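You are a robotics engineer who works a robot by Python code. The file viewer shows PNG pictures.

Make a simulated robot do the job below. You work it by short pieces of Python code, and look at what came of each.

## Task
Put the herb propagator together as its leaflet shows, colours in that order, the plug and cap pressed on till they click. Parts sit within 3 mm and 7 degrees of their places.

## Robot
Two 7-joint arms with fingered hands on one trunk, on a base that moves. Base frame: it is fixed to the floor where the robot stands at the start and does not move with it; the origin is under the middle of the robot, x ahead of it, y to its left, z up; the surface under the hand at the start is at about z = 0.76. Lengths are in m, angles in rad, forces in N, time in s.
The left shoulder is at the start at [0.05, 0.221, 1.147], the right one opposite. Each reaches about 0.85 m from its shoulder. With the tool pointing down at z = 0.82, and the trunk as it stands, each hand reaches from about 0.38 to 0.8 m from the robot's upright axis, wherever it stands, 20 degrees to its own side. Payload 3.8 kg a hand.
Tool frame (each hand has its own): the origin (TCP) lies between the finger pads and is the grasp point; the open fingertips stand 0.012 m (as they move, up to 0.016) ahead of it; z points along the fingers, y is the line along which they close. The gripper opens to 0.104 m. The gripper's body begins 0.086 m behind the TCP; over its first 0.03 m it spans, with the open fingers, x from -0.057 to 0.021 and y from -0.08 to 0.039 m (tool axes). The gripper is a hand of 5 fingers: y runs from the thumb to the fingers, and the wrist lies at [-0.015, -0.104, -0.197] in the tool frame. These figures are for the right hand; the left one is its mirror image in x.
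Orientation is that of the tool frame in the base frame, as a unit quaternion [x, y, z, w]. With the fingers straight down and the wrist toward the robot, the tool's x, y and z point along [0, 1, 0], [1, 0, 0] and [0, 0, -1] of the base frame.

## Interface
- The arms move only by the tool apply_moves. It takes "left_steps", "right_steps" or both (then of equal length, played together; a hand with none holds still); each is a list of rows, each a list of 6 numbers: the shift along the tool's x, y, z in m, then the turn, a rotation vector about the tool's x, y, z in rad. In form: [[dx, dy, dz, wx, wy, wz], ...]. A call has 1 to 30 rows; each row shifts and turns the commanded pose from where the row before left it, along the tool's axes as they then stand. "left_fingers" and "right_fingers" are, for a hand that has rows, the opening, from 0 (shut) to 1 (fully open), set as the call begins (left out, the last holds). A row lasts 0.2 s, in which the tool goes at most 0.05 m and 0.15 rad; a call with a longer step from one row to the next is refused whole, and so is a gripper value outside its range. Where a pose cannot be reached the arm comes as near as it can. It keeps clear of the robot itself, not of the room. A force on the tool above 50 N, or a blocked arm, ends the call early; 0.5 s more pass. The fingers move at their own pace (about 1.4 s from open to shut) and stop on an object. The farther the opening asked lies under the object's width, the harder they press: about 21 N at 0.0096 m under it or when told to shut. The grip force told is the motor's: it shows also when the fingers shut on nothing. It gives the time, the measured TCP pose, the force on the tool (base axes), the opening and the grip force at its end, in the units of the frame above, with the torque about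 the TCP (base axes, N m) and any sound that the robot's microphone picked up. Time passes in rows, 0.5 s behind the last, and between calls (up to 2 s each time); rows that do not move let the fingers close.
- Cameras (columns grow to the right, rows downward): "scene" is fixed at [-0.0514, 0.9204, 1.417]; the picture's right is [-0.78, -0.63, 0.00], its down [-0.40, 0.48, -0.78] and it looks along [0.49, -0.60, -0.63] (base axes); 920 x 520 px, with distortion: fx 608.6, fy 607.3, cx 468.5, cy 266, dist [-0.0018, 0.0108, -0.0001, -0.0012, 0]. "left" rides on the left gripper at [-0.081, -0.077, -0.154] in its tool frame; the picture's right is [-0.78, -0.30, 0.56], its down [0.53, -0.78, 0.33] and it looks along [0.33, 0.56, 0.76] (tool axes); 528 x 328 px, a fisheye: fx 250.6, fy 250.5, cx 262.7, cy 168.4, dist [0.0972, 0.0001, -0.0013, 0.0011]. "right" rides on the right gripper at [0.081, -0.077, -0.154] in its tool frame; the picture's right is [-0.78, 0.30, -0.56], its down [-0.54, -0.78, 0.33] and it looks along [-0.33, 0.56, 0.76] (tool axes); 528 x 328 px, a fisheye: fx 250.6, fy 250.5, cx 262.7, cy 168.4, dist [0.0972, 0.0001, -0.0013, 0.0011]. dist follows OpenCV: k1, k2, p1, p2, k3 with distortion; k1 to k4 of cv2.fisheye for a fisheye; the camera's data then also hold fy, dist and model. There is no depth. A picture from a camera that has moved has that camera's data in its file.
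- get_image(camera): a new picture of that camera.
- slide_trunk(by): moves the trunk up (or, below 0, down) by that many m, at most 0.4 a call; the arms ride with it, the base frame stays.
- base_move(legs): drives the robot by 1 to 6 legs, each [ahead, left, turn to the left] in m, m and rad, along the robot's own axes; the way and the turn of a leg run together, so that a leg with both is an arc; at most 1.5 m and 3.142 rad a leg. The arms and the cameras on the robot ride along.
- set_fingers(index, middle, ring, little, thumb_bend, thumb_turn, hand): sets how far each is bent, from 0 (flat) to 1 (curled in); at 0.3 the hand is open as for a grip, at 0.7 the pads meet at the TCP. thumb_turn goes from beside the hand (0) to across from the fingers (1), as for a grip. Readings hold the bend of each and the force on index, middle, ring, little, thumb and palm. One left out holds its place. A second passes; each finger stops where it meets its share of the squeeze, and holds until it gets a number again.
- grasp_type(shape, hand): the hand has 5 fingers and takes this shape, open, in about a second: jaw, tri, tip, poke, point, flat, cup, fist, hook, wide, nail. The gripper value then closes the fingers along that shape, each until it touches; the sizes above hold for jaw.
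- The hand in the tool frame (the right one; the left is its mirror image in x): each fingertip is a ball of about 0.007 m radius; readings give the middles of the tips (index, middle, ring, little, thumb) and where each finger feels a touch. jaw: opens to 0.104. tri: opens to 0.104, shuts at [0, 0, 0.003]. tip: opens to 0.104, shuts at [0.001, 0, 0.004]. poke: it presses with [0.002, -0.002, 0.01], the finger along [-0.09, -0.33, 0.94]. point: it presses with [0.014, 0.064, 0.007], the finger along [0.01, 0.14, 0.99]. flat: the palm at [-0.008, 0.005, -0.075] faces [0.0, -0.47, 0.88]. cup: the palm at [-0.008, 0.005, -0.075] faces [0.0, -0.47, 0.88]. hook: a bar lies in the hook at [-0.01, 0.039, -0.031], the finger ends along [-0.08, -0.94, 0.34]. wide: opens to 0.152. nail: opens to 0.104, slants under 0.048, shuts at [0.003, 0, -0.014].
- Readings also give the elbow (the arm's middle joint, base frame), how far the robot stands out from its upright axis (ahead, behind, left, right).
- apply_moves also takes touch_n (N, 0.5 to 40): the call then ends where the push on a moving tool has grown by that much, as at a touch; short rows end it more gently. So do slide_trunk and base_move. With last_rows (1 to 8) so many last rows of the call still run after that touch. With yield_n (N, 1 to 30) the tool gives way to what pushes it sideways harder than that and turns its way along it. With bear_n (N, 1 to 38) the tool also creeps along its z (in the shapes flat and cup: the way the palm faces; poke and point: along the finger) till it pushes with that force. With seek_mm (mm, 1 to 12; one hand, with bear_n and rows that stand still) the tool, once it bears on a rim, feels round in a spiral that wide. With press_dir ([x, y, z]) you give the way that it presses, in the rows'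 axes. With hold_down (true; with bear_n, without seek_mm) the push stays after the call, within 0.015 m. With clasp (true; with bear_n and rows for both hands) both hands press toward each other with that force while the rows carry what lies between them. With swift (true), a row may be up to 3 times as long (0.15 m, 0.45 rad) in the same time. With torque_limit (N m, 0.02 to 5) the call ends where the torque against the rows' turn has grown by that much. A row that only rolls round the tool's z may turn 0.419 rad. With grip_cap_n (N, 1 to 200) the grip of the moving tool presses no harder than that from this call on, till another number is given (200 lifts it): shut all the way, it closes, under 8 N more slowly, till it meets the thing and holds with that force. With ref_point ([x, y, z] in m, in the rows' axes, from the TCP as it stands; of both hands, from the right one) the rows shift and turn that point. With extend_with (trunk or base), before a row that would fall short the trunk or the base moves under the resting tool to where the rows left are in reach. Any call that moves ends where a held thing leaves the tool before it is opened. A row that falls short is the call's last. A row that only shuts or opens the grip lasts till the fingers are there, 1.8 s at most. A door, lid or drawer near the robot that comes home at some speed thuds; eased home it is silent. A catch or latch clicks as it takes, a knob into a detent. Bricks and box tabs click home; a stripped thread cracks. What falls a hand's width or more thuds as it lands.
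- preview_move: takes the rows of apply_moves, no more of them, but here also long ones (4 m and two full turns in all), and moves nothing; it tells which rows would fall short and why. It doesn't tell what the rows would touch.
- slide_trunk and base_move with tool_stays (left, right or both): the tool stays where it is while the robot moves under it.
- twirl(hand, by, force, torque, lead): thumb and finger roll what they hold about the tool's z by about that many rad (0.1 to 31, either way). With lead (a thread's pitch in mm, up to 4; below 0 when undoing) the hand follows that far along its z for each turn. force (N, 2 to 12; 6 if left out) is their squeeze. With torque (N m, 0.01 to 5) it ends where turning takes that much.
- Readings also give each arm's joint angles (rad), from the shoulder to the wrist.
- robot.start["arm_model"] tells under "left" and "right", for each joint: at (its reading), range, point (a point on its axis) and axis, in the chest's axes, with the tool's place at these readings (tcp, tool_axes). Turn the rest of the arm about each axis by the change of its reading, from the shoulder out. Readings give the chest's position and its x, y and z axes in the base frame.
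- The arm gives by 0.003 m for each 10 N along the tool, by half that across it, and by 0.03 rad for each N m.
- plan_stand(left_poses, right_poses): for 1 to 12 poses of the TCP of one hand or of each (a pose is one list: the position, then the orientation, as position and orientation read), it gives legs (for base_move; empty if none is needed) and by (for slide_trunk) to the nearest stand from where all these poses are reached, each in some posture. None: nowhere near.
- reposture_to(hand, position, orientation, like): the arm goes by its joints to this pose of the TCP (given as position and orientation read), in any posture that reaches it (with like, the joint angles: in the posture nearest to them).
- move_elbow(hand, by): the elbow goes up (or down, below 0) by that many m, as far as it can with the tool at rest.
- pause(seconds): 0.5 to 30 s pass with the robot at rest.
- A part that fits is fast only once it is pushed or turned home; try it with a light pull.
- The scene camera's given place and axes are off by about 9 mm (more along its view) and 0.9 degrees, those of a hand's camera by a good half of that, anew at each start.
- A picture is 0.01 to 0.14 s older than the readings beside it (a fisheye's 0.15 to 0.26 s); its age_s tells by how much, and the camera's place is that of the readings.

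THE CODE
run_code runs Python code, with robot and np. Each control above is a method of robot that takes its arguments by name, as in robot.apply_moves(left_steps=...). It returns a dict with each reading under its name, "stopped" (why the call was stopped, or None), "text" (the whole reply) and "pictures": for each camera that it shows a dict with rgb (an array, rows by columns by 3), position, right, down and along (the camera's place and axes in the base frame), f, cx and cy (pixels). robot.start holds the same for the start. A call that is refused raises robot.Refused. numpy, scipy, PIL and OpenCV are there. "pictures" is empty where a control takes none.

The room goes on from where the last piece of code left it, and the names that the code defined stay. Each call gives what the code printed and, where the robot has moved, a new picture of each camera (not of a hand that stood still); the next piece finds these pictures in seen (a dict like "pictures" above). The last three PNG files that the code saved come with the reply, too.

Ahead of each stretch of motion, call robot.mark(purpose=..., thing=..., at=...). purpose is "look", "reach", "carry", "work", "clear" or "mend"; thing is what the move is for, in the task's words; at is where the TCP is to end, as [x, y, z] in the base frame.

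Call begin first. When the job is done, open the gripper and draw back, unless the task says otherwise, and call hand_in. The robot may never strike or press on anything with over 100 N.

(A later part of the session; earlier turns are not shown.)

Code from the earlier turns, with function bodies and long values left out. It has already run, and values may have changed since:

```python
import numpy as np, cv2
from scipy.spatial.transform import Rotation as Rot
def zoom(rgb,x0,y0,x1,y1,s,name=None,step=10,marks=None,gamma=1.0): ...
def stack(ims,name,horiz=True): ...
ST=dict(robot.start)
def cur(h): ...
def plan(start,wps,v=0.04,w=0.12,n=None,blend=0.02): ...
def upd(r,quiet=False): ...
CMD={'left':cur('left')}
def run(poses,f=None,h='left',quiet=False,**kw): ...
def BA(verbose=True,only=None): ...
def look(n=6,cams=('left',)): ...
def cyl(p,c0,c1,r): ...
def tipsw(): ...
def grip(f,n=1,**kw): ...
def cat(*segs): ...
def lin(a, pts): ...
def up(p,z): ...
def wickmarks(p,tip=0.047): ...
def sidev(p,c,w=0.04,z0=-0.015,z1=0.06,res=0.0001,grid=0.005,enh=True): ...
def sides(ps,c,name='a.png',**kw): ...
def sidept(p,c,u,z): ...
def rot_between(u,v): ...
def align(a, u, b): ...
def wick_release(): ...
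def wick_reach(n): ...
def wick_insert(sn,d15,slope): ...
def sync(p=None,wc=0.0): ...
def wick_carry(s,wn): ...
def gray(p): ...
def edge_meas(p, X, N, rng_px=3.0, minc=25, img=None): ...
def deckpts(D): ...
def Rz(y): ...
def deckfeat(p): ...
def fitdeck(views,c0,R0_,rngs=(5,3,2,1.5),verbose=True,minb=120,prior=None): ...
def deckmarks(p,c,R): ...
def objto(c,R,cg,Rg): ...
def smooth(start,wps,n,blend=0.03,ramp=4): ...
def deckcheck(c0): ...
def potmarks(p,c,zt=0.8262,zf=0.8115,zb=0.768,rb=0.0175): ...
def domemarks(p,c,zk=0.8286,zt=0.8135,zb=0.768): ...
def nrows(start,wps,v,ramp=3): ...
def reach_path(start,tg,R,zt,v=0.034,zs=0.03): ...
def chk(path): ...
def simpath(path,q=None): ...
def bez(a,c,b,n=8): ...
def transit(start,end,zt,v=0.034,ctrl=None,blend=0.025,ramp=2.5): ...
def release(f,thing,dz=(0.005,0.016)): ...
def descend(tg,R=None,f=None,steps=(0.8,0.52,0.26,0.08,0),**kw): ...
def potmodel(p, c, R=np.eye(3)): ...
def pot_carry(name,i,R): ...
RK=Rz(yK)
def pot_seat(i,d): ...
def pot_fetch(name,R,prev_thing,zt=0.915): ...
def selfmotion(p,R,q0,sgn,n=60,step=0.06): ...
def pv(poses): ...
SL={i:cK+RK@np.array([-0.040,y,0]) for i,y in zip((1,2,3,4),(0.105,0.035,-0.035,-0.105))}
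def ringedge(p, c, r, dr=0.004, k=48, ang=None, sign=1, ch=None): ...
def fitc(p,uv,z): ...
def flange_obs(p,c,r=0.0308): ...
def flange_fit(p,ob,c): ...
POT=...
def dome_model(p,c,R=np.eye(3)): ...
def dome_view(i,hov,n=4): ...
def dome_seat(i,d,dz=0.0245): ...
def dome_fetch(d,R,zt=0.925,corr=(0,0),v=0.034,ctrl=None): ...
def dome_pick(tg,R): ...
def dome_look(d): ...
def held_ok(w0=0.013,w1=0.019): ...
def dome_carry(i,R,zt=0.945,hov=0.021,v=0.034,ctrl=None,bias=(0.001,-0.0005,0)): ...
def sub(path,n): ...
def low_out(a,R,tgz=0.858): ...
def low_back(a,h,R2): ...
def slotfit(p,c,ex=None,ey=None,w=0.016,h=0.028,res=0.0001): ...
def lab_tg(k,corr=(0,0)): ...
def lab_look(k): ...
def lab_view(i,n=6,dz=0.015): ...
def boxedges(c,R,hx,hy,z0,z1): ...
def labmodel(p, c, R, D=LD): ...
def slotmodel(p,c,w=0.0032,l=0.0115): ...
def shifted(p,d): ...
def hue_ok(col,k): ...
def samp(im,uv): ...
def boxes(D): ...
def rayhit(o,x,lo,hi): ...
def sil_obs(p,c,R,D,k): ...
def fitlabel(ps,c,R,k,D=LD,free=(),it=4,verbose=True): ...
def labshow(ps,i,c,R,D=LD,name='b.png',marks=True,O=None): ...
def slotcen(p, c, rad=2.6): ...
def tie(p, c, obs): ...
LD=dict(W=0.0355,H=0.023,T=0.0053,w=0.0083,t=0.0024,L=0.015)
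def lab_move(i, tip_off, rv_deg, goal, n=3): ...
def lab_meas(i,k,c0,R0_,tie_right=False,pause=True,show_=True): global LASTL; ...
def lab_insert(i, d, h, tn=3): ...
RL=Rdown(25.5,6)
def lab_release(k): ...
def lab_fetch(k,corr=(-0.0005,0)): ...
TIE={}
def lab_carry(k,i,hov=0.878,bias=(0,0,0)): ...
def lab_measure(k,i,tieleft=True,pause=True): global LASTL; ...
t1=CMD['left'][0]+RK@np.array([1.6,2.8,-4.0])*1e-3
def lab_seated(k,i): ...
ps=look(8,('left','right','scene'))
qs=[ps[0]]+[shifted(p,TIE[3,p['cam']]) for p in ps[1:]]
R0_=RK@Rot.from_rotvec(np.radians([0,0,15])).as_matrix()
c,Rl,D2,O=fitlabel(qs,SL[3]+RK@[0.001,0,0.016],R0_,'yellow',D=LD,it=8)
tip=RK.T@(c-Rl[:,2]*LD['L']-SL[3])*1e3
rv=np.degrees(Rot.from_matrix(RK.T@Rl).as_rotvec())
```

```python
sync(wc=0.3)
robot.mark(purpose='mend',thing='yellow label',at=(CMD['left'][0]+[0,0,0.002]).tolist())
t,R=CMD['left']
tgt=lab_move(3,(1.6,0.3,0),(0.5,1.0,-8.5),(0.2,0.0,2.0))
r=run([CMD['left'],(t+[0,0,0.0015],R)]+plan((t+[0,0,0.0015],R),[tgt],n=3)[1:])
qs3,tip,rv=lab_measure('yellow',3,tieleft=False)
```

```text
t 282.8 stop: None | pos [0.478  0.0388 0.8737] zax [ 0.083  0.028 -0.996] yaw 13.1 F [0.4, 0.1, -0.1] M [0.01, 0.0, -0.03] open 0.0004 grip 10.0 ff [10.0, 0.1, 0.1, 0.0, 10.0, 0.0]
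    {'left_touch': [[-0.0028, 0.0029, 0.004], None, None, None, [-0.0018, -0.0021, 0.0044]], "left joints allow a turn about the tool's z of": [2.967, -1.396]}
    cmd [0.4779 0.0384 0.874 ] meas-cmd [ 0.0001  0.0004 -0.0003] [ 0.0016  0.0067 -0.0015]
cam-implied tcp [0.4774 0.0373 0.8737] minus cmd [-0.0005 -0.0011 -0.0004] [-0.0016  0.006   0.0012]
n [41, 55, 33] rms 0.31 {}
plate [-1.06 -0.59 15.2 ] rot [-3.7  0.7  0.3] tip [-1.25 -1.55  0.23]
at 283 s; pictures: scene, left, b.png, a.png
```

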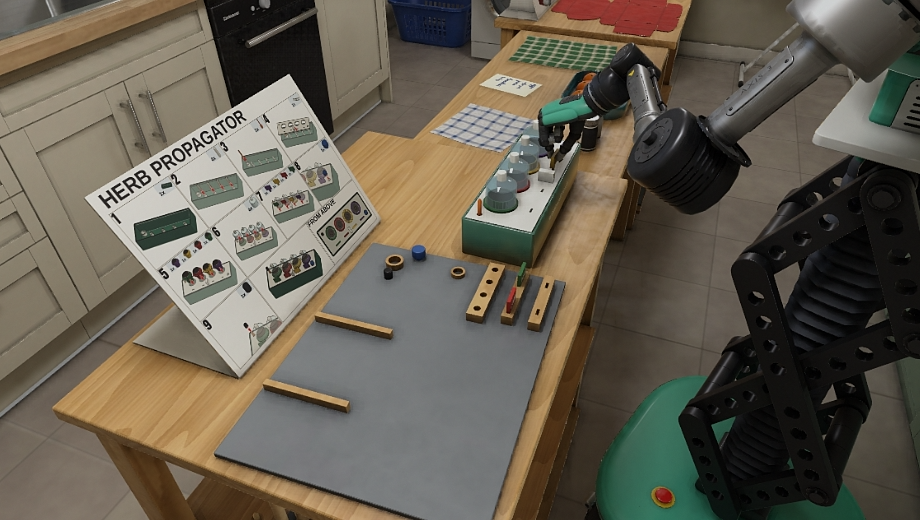

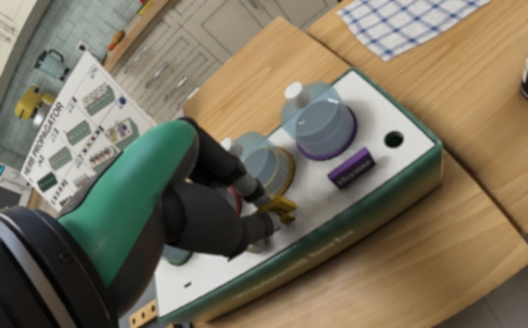

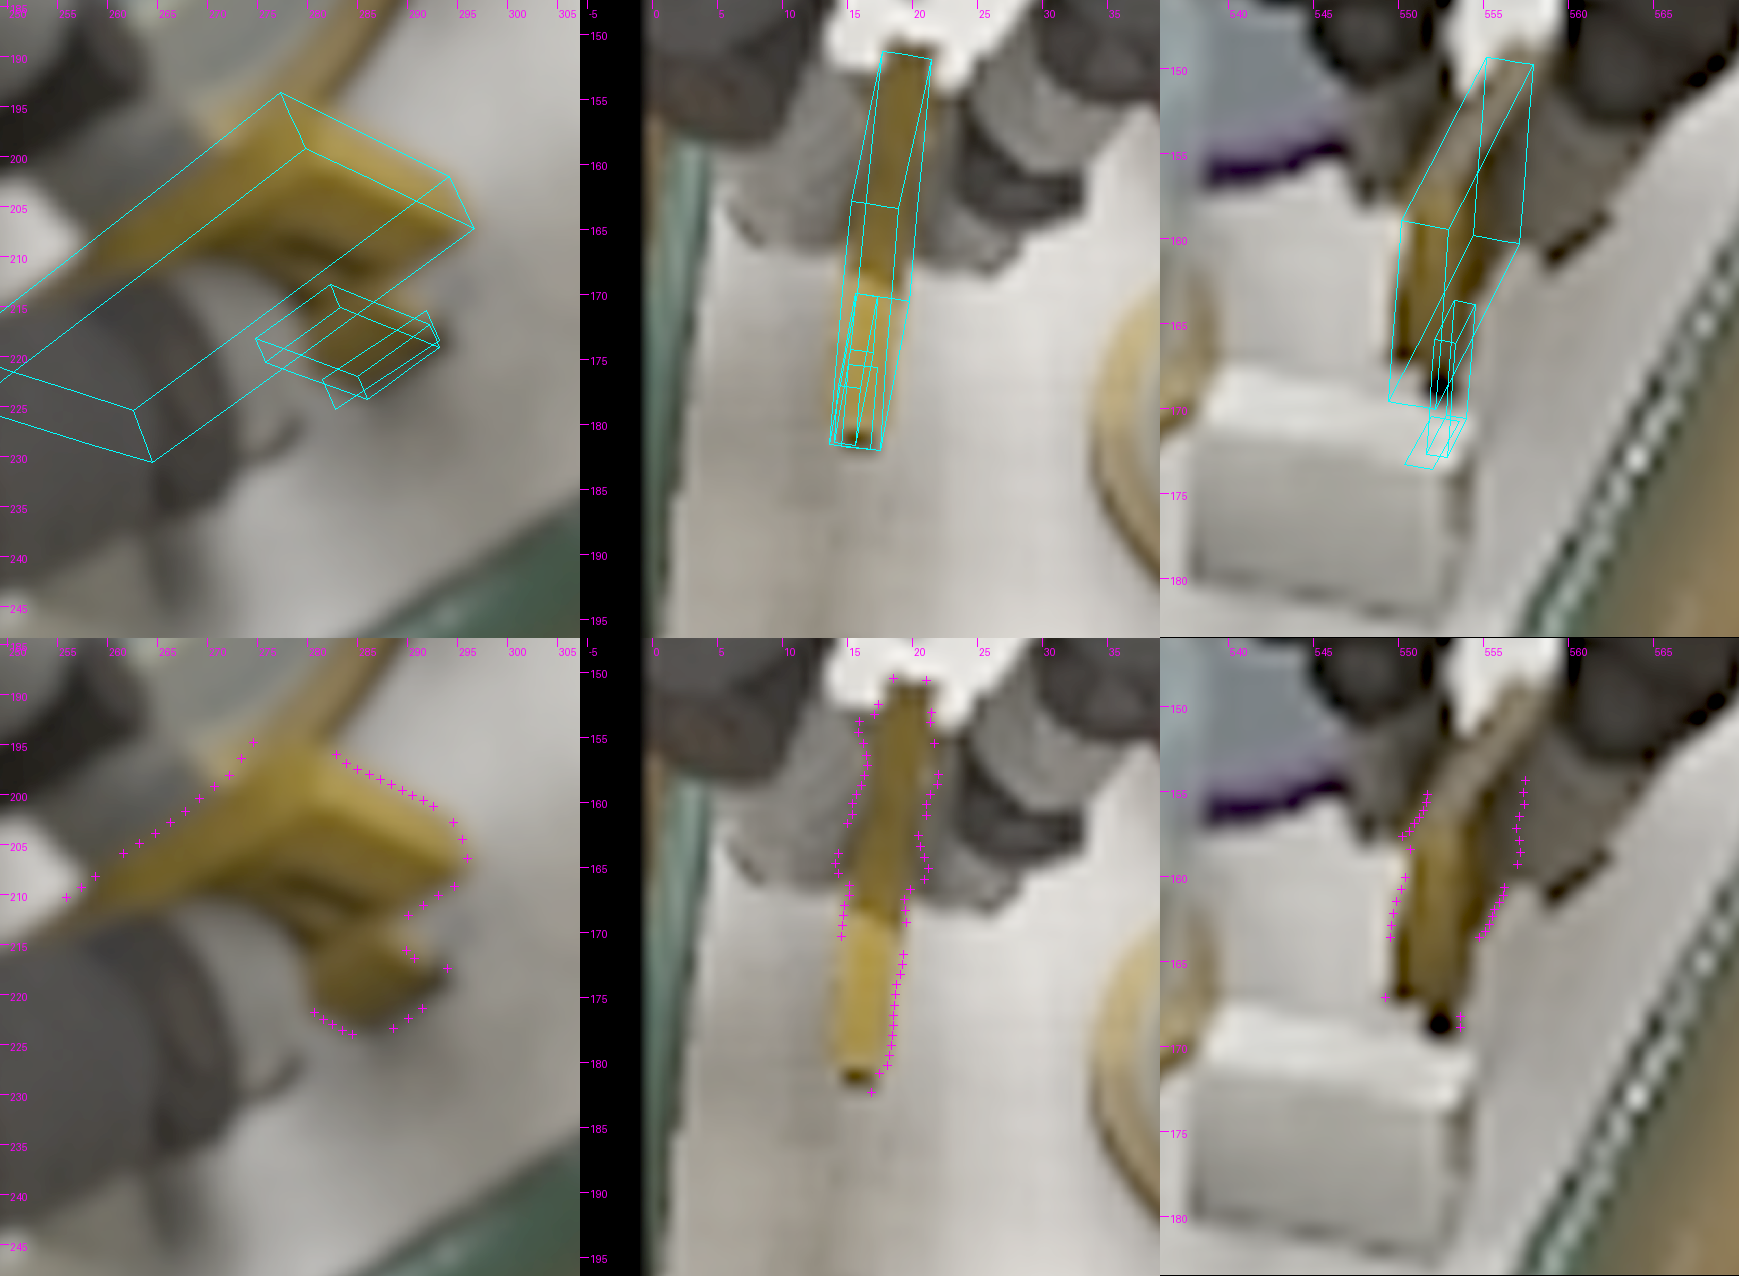

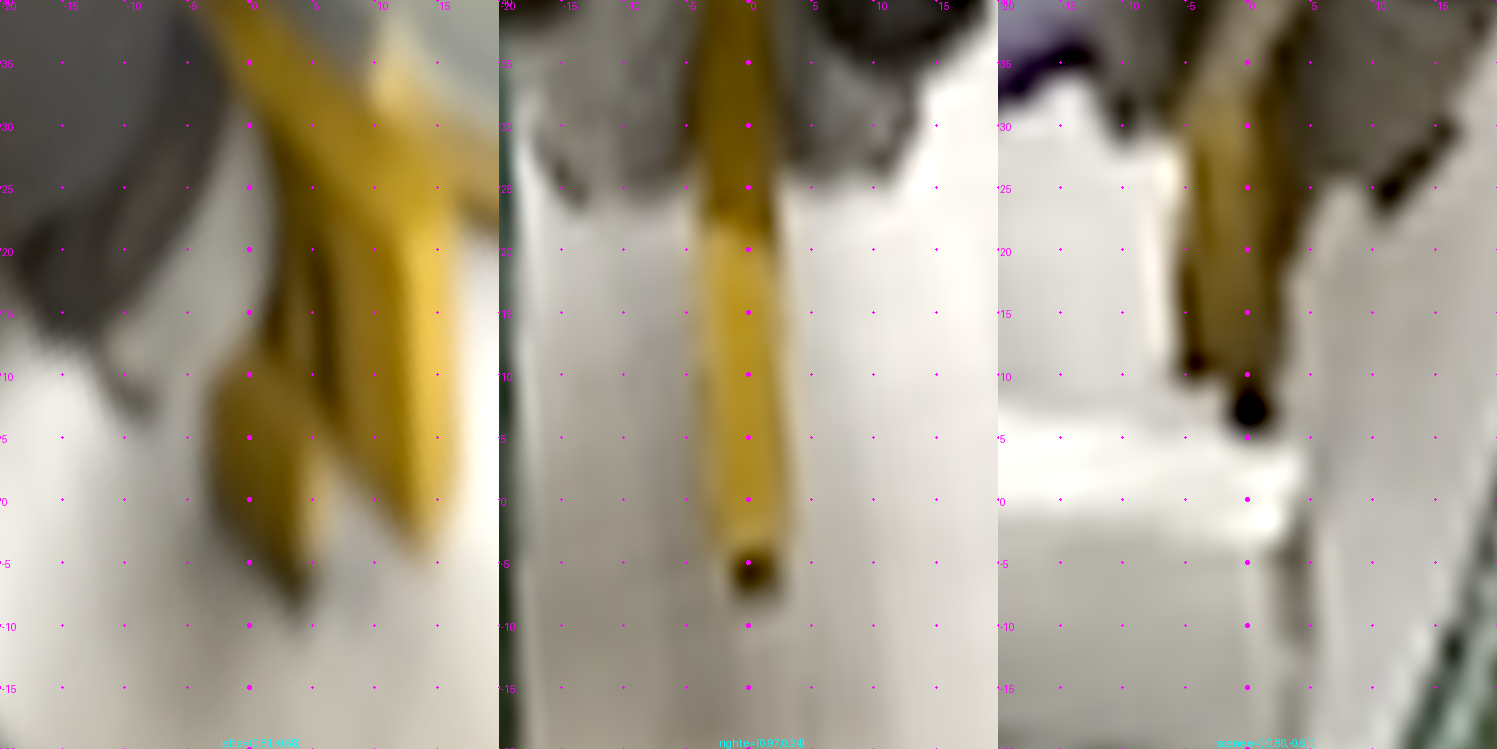

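```python
def lab_probe(d,depth=5.0,step=0.7,tn=1.3):
    t1=CMD['left'][0]+RK@np.array([d[0],d[1],-0.3])*1e-3
    zs=np.arange(step,depth+1e-6,step); z0=cur('left')[0][2]
    r=run(lin(CMD['left'],[t1]+[t1-[0,0,x*1e-3] for x in zs]),touch_n=tn)
    print('sank %.1f mm'%((z0-cur('left')[0][2])*1e3)); return r
robot.mark(purpose='carry',thing='yellow label',at=up(CMD['left'][0],0.856).tolist())
r=lab_probe((0.3,0.2))
qs3,tip,rv=lab_measure('yellow',3,tieleft=False); print(ST['left_mean force'])
```

```text
t 285.2 stop: None | pos [0.4768 0.038  0.8693] zax [ 0.085  0.027 -0.996] yaw 13.4 F [0.8, -0.8, 1.2] M [0.03, 0.0, 0.01] open 0.0004 grip 10.1 ff [10.5, 0.0, 0.1, 0.0, 10.3, 0.0]
    {'left_touch': [[-0.0029, 0.0035, 0.0041], None, None, None, [-0.0018, -0.0023, 0.0028]], "left joints allow a turn about the tool's z of": [2.967, -1.396]}
    cmd [0.4782 0.0387 0.8688] meas-cmd [-0.0014 -0.0007  0.0005] [0.0002 0.0051 0.0028]
sank 4.5 mm
cam-implied tcp [0.4788 0.0384 0.8685] minus cmd [ 0.0007 -0.0003 -0.0003] [-0.0002  0.0053 -0.0001]
n [34, 53, 29] rms 0.29 {}
plate [-0.49 -0.91 13.46] rot [-1.6 -3.3 -7. ] tip [ 0.34 -1.38 -1.51]
[0.03, 0.42, 0.65]
at 286 s; pictures: scene, left, b.png, a.png
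```

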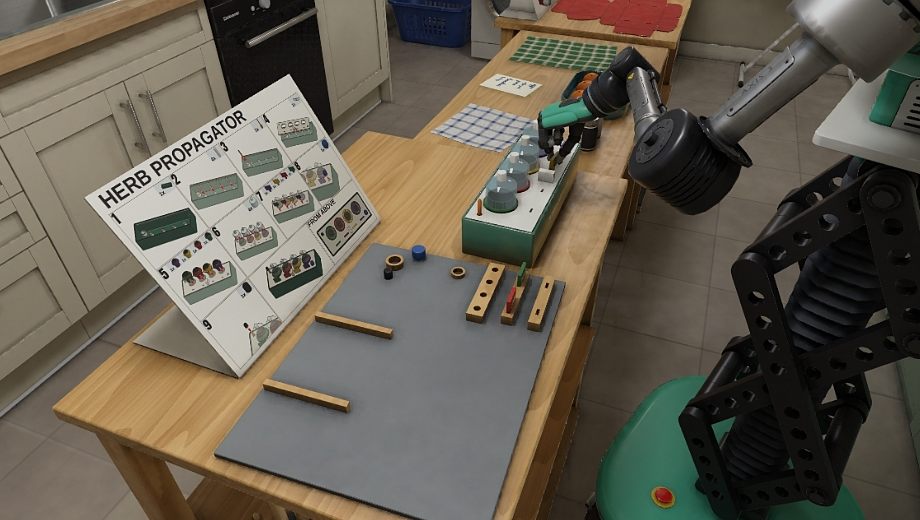

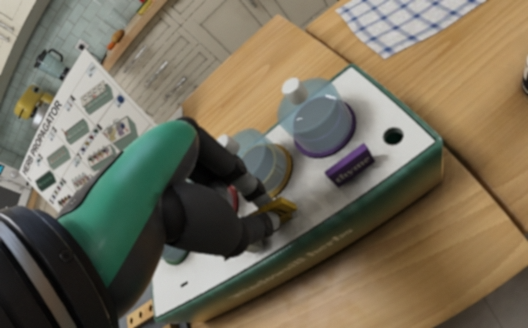

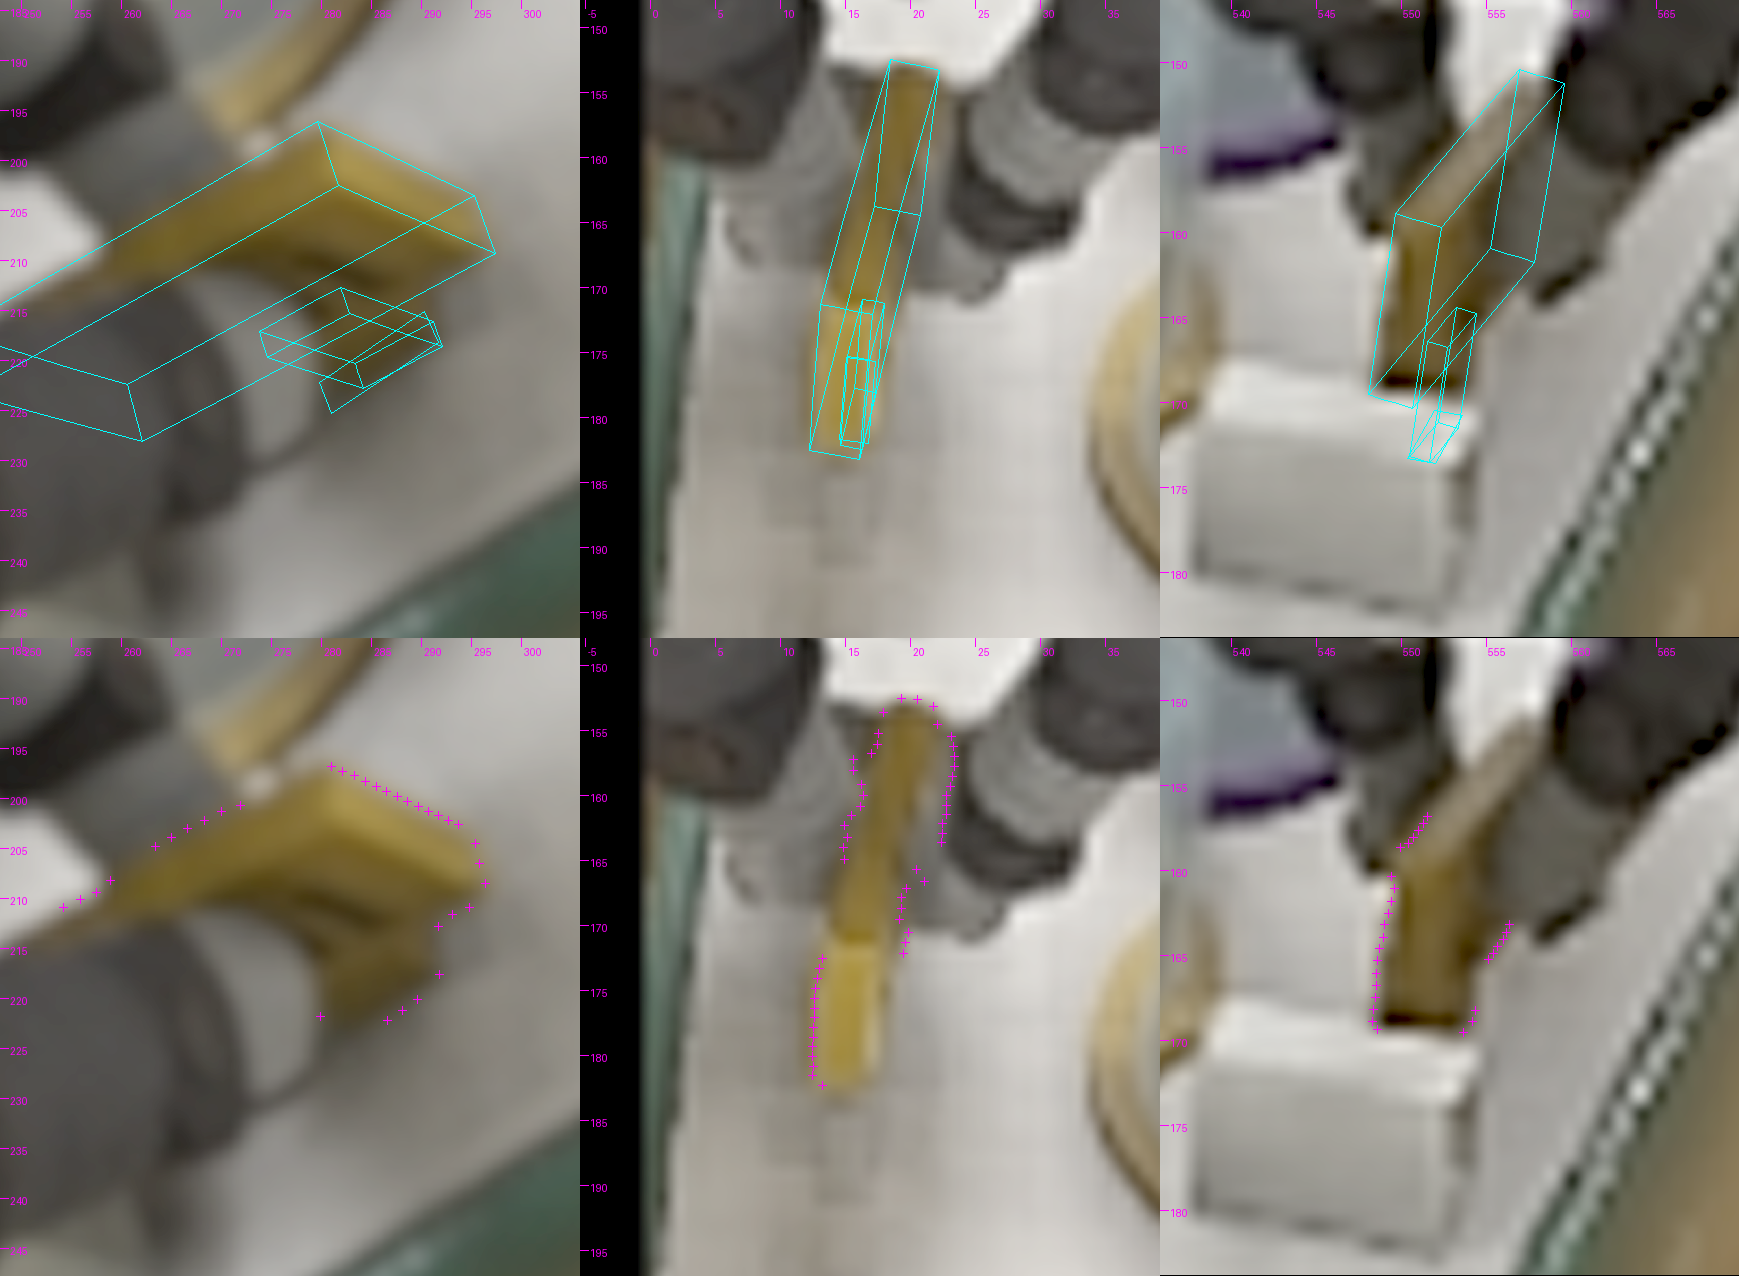

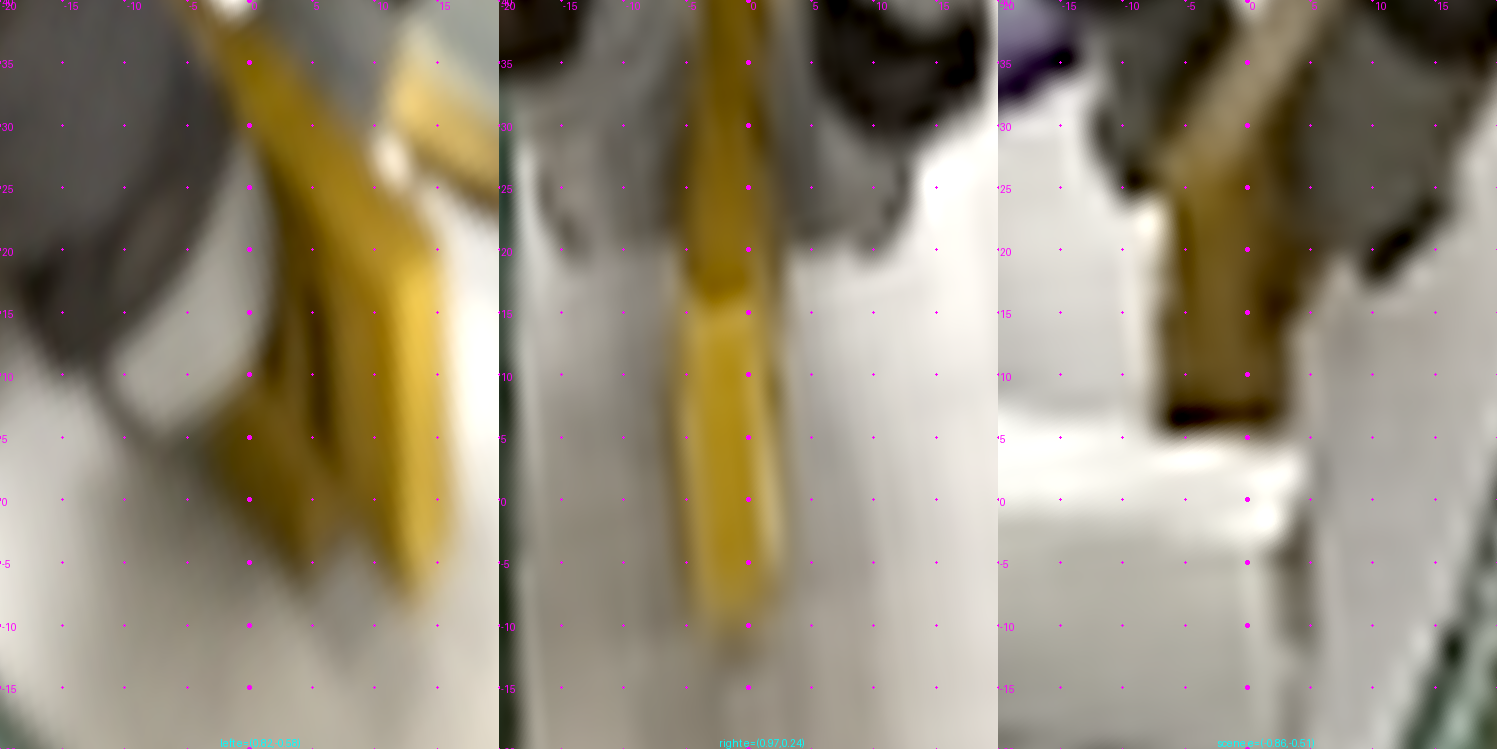

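```python
t,R=CMD['left']; pin=t+R@[-0.0023,0,0.0035]
poses=[CMD['left']]
for k,(a,z,dx) in enumerate(zip((2.5,5,7,7.5,7.5,7.5,7.5,7.5,7.5),(0.2,0.7,1.7,3.5,6,9,11.5,13,14.5),(0.3,0.6,0.8,0.8,0.8,0.8,0.8,0.8,0.8))):
    Q=Rot.from_euler('z',a,degrees=True).as_matrix()
    poses.append((pin+Q@(t-pin)+RK@np.array([dx,0.3*dx,-z])*1e-3,Q@R))
r=run(poses,touch_n=3)
ps=lab_seated('yellow',3)
```

```text
t 288.3 stop: stopped in row 9 (left hand): the force on the tool changed by as much as was asked; the commanded pose now lies on the row's line, as far along as the tool got | pos [0.4777 0.0386 0.856 ] zax [ 0.08   0.035 -0.996] yaw 20.9 F [0.5, -0.7, 2.5] M [0.03, -0.04, 0.05] open 0.0004 grip 9.8 ff [10.1, 0.1, 0.1, 0.0, 10.2, 0.1]
    {'left_touch': [[-0.0021, 0.0026, 0.0039], None, None, None, [-0.0028, -0.0034, 0.0022]], "left joints allow a turn about the tool's z of": [2.967, -1.222], 'stopped in row 9 (left hand)': "the force on the tool changed by as much as was asked; the commanded pose now lies on the row's line, as far along as the tool got"}
    cmd [0.4777 0.0386 0.856 ] meas-cmd [0. 0. 0.] [0. 0. 0.]
cam-implied tcp [0.4784 0.0387 0.8563] minus cmd [0.0007 0.0001 0.0003] [-0.0012  0.0013  0.0013]
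at 288 s; pictures: scene, left, b.png
```

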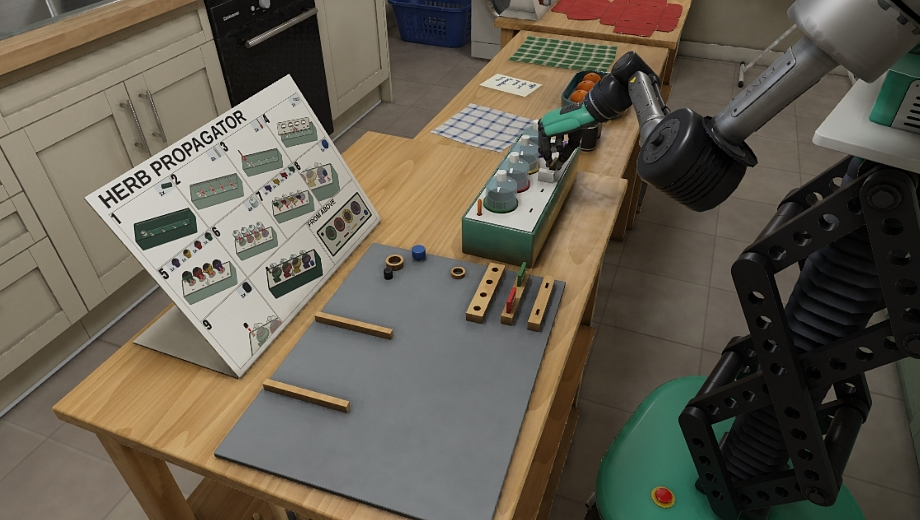

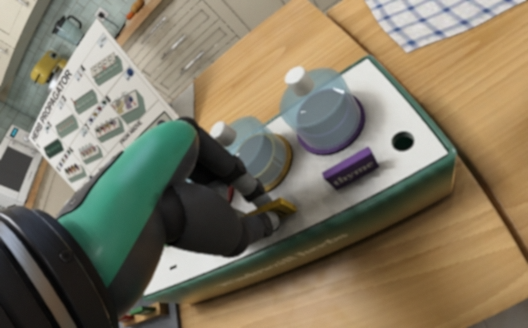

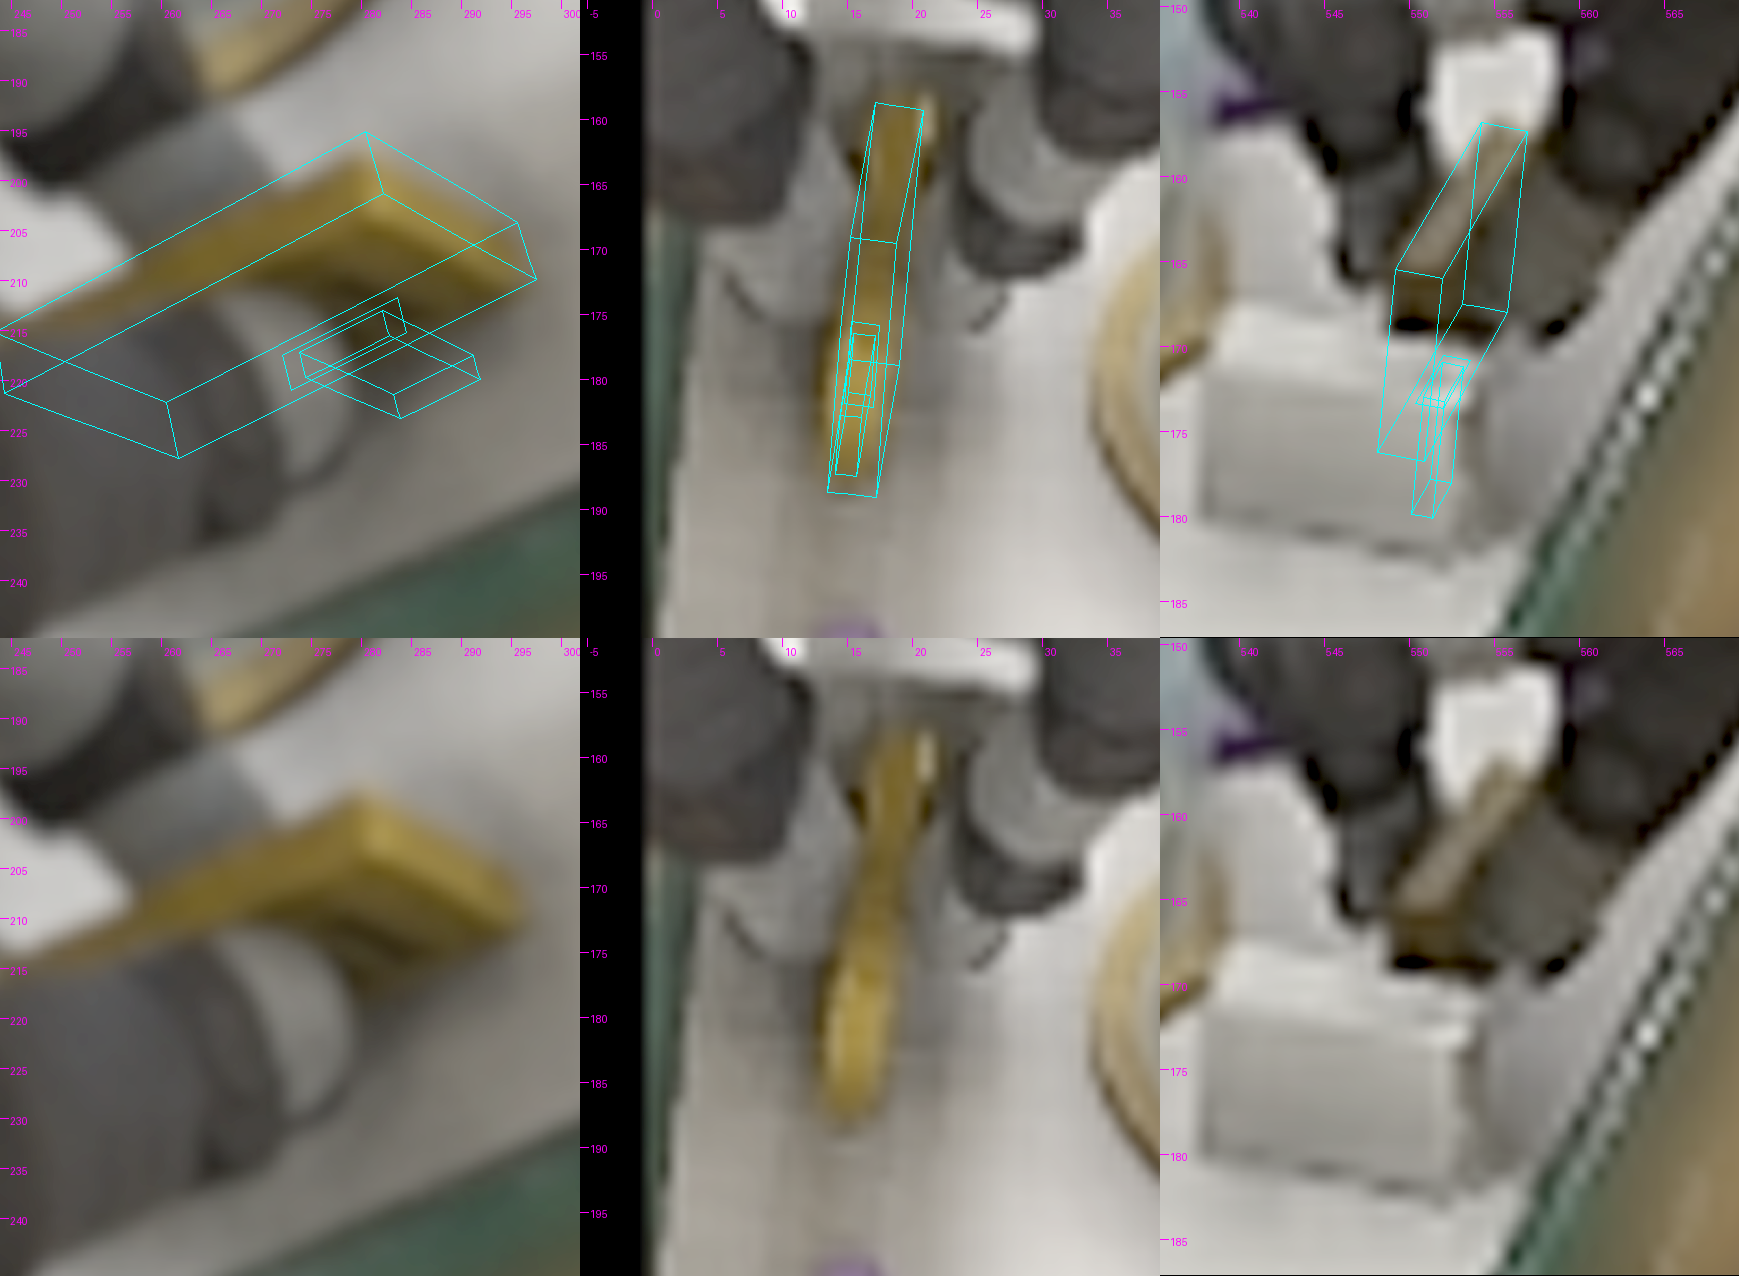

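```python
lab_release('yellow')
tg=lab_fetch('red',corr=(0,0))
ps=lab_look('red')
def row_view(ps,done,name='b.png'):
    ims=[]
    for p in ps[1:]:
        m=sum([labmodel(p,SL[i],RK)[:12] for i in done],[])+sum([dome_model(p,up(POT[i],0.8393)) for i in (1,2,3,4)],[])
        ims.append(zoom(p['rgb'],0,85,100,265,5.5,gamma=0.7,marks=m) if p['cam']=='right' else zoom(p['rgb'],455,110,590,235,8,gamma=0.7,marks=m))
    return stack(ims,name)
_=row_view(ps,(3,4))
```

```text
t 290.3 stop: None | pos [0.475  0.0404 0.8782] zax [ 0.08   0.035 -0.996] yaw 20.9 F [0.9, 0.4, -0.5] M [0.02, 0.0, 0.01] open 0.006 grip 0.0 ff [0.1, 0.1, 0.0, 0.0, 0.0, 0.1]
    {"left joints allow a turn about the tool's z of": [3.142, -1.396]}
    cmd [0.4767 0.0383 0.88  ] meas-cmd [-0.0017  0.0021 -0.0018] [0. 0. 0.]
15 rows, max 0.032 every row is in reach
t 293.7 stop: None | pos [0.3473 0.3445 0.8385] zax [ 0.094  0.047 -0.994] yaw 25.2 F [-1.0, -0.3, -0.9] M [-0.03, 0.0, 0.0] open 0.0204 grip 0.1 ff [0.0, 0.0, 0.0, 0.0, 0.1, 0.0]
    {"left joints allow a turn about the tool's z of": [0.873, -1.92]}
    cmd [0.3466 0.3442 0.836 ] meas-cmd [0.0007 0.0003 0.0025] [ 0.0025  0.0009 -0.0051]
[-0.091, 1.227, -0.756, 2.037, -0.108, -0.991, 1.728]
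cam-implied tcp [0.3486 0.3436 0.8386] minus cmd [ 0.0011 -0.0005  0.0008] [-0.0004 -0.0002 -0.0021]
at 294 s; pictures: scene, left, a.png, b.png
```

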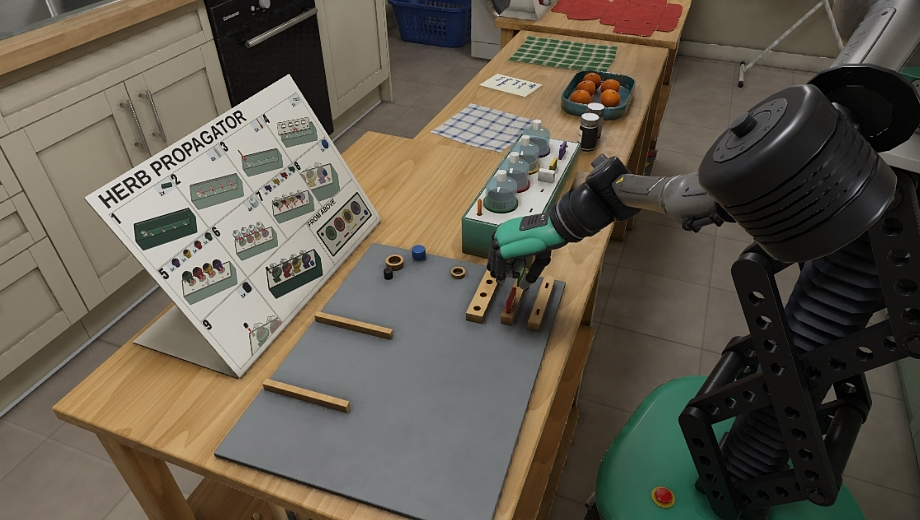

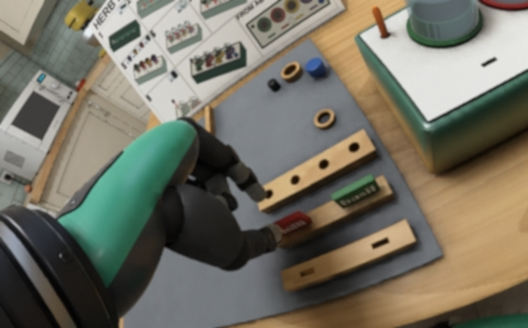

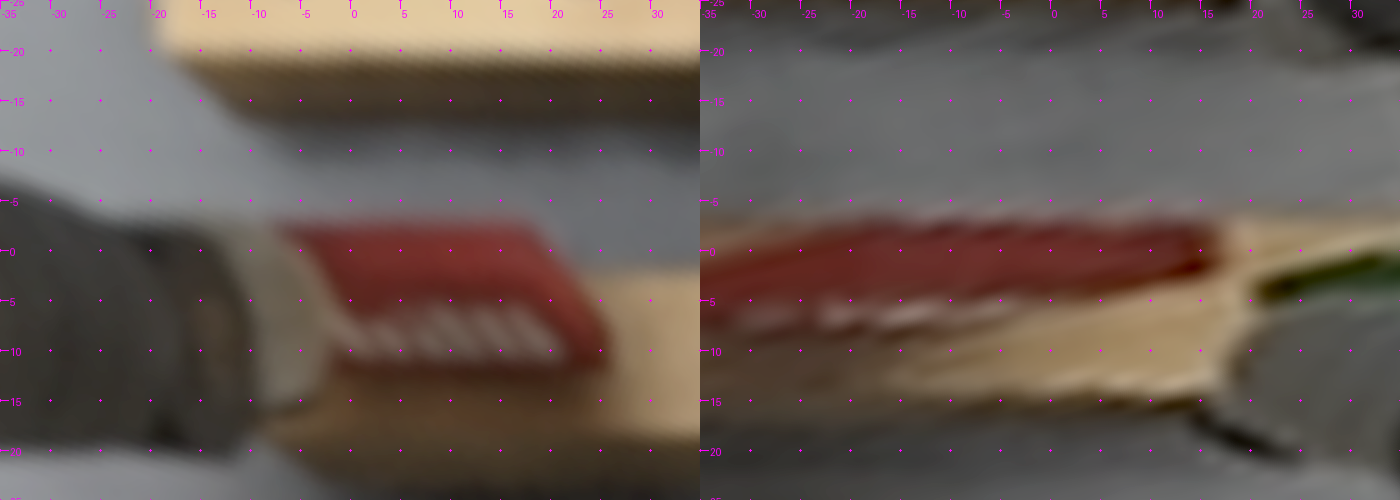

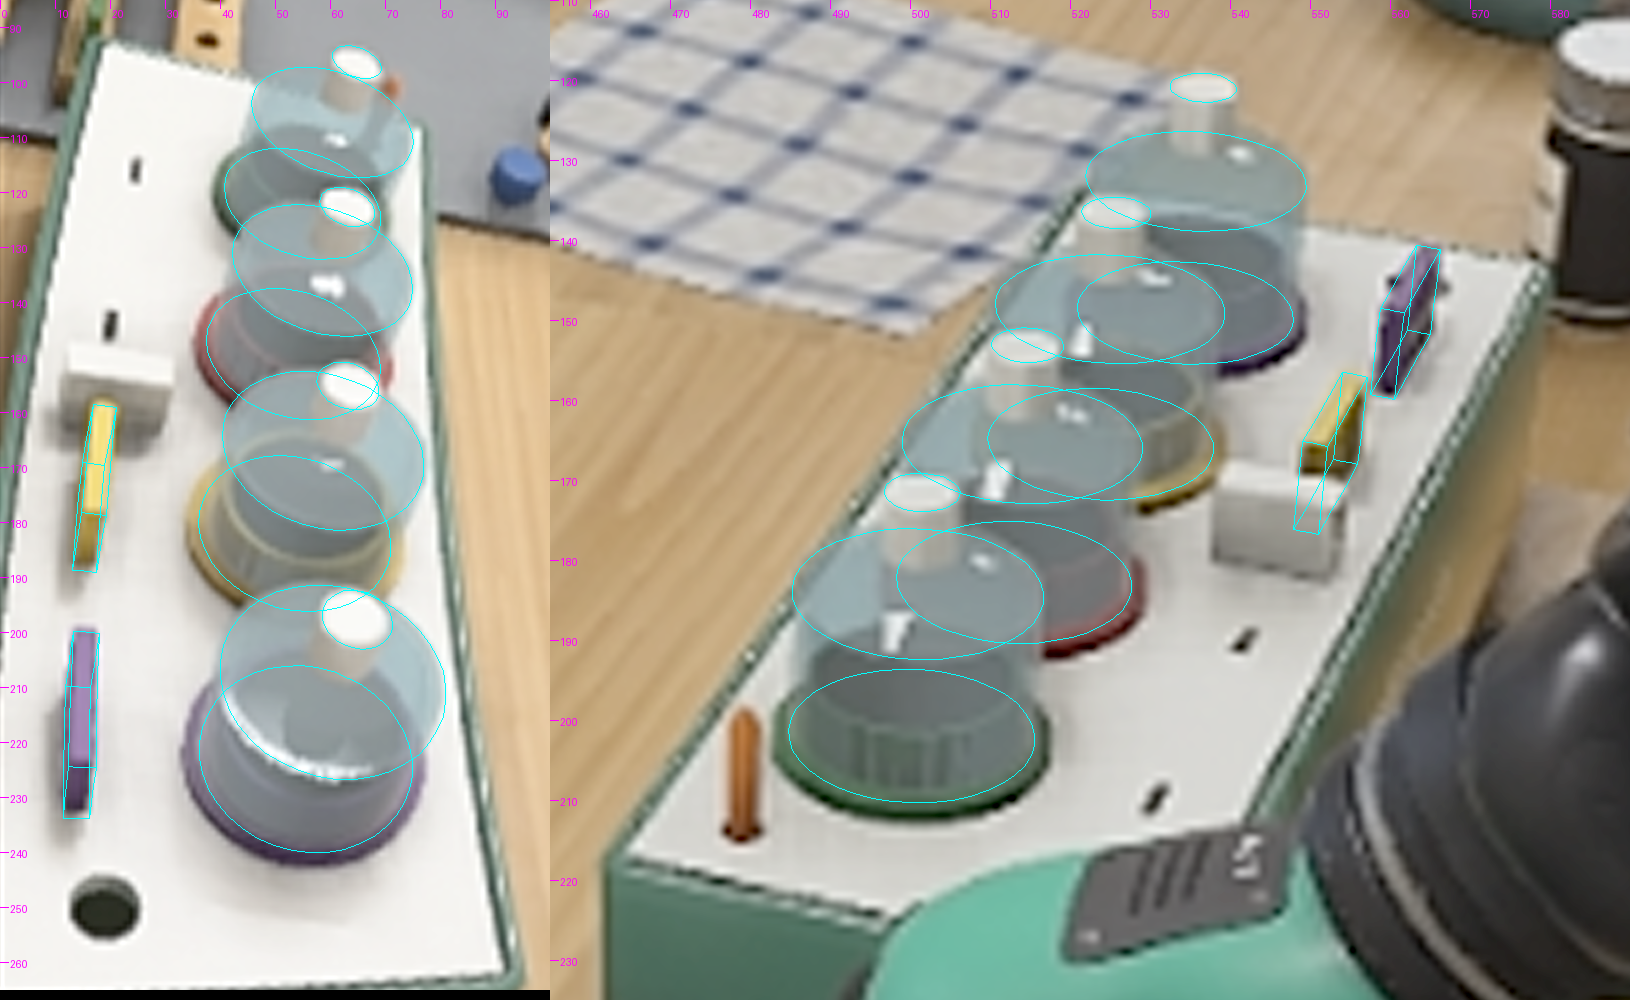

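```python
r=descend(tg,RL); assert r['stopped'] is None
r=grip(0.0,grip_cap_n=10); held_ok(0.003,0.008)
lab_carry('red',2,hov=0.8765,bias=RK@np.array([0.0006,0.001,0]))
qs2,tip,rv=lab_measure('red',2,tieleft=False)
```

```text
t 295.0 stop: None | pos [0.3469 0.344  0.8079] zax [ 0.093  0.047 -0.994] yaw 25.8 F [-0.4, 0.3, -0.9] M [0.0, 0.04, -0.02] open 0.0204 grip 0.0 ff [0.0, 0.0, 0.0, 0.0, 0.0, 0.0]
    {"left joints allow a turn about the tool's z of": [1.047, -2.269]}
    cmd [0.3466 0.3442 0.8083] meas-cmd [ 0.0003 -0.0002 -0.0004] [0.002  0.0007 0.0048]
t 296.5 stop: None | pos [0.3469 0.3443 0.808 ] zax [ 0.093  0.047 -0.994] yaw 25.8 F [-1.2, -0.2, -0.1] M [-0.01, -0.02, 0.0] open 0.0038 grip 10.4 ff [8.7, 0.0, 0.1, 0.0, 8.8, 0.0]
    {'left_mean force': [-0.01, -0.19, -0.04], 'left_touch': [[-0.0018, 0.0048, 0.0025], None, None, None, [0.0002, -0.0004, 0.0022]], "left joints allow a turn about the tool's z of": [1.047, -2.269]}
    cmd [0.3466 0.3442 0.8083] meas-cmd [ 0.0003  0.0001 -0.0003] [0.002  0.0007 0.0048]
17 rows, max 0.03 every row is in reach
t 300.2 stop: None | pos [0.4542 0.1031 0.8759] zax [ 0.098  0.038 -0.995] yaw 22.1 F [0.7, 1.1, -0.1] M [0.03, 0.0, -0.05] open 0.0038 grip 9.6 ff [8.7, 0.1, 0.0, 0.0, 8.7, 0.0]
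    {'left_touch': [[-0.0011, 0.0053, 0.0031], None, None, None, [-0.0014, -0.0013, 0.003]], "left joints allow a turn about the tool's z of": [4.189, -1.396]}
    cmd [0.4543 0.1031 0.8765] meas-cmd [-0.0001 -0.     -0.0006] [-0.0015 -0.0008 -0.001 ]
[[-0.0012, 0.0084, 0.0036], [0.0078, -0.0025, -0.0582], [0.0244, -0.005, -0.065], [0.0372, -0.0051, -0.0704], [0.0001, -0.0052, 0.003]] [0.391, 0.461, -0.972, 1.772, -0.166, -1.433, 1.377]
cam-implied tcp [0.4554 0.1029 0.876 ] minus cmd [ 0.0012 -0.0002 -0.0005] [-0.003  -0.0023 -0.0019]
n [44, 61, 25] rms 0.32 {}
plate [ 0.84  1.58 17.45] rot [-2.2 -0.5 -0.1] tip [0.97 1.   2.46]
at 301 s; pictures: scene, left, b.png, a.png
```

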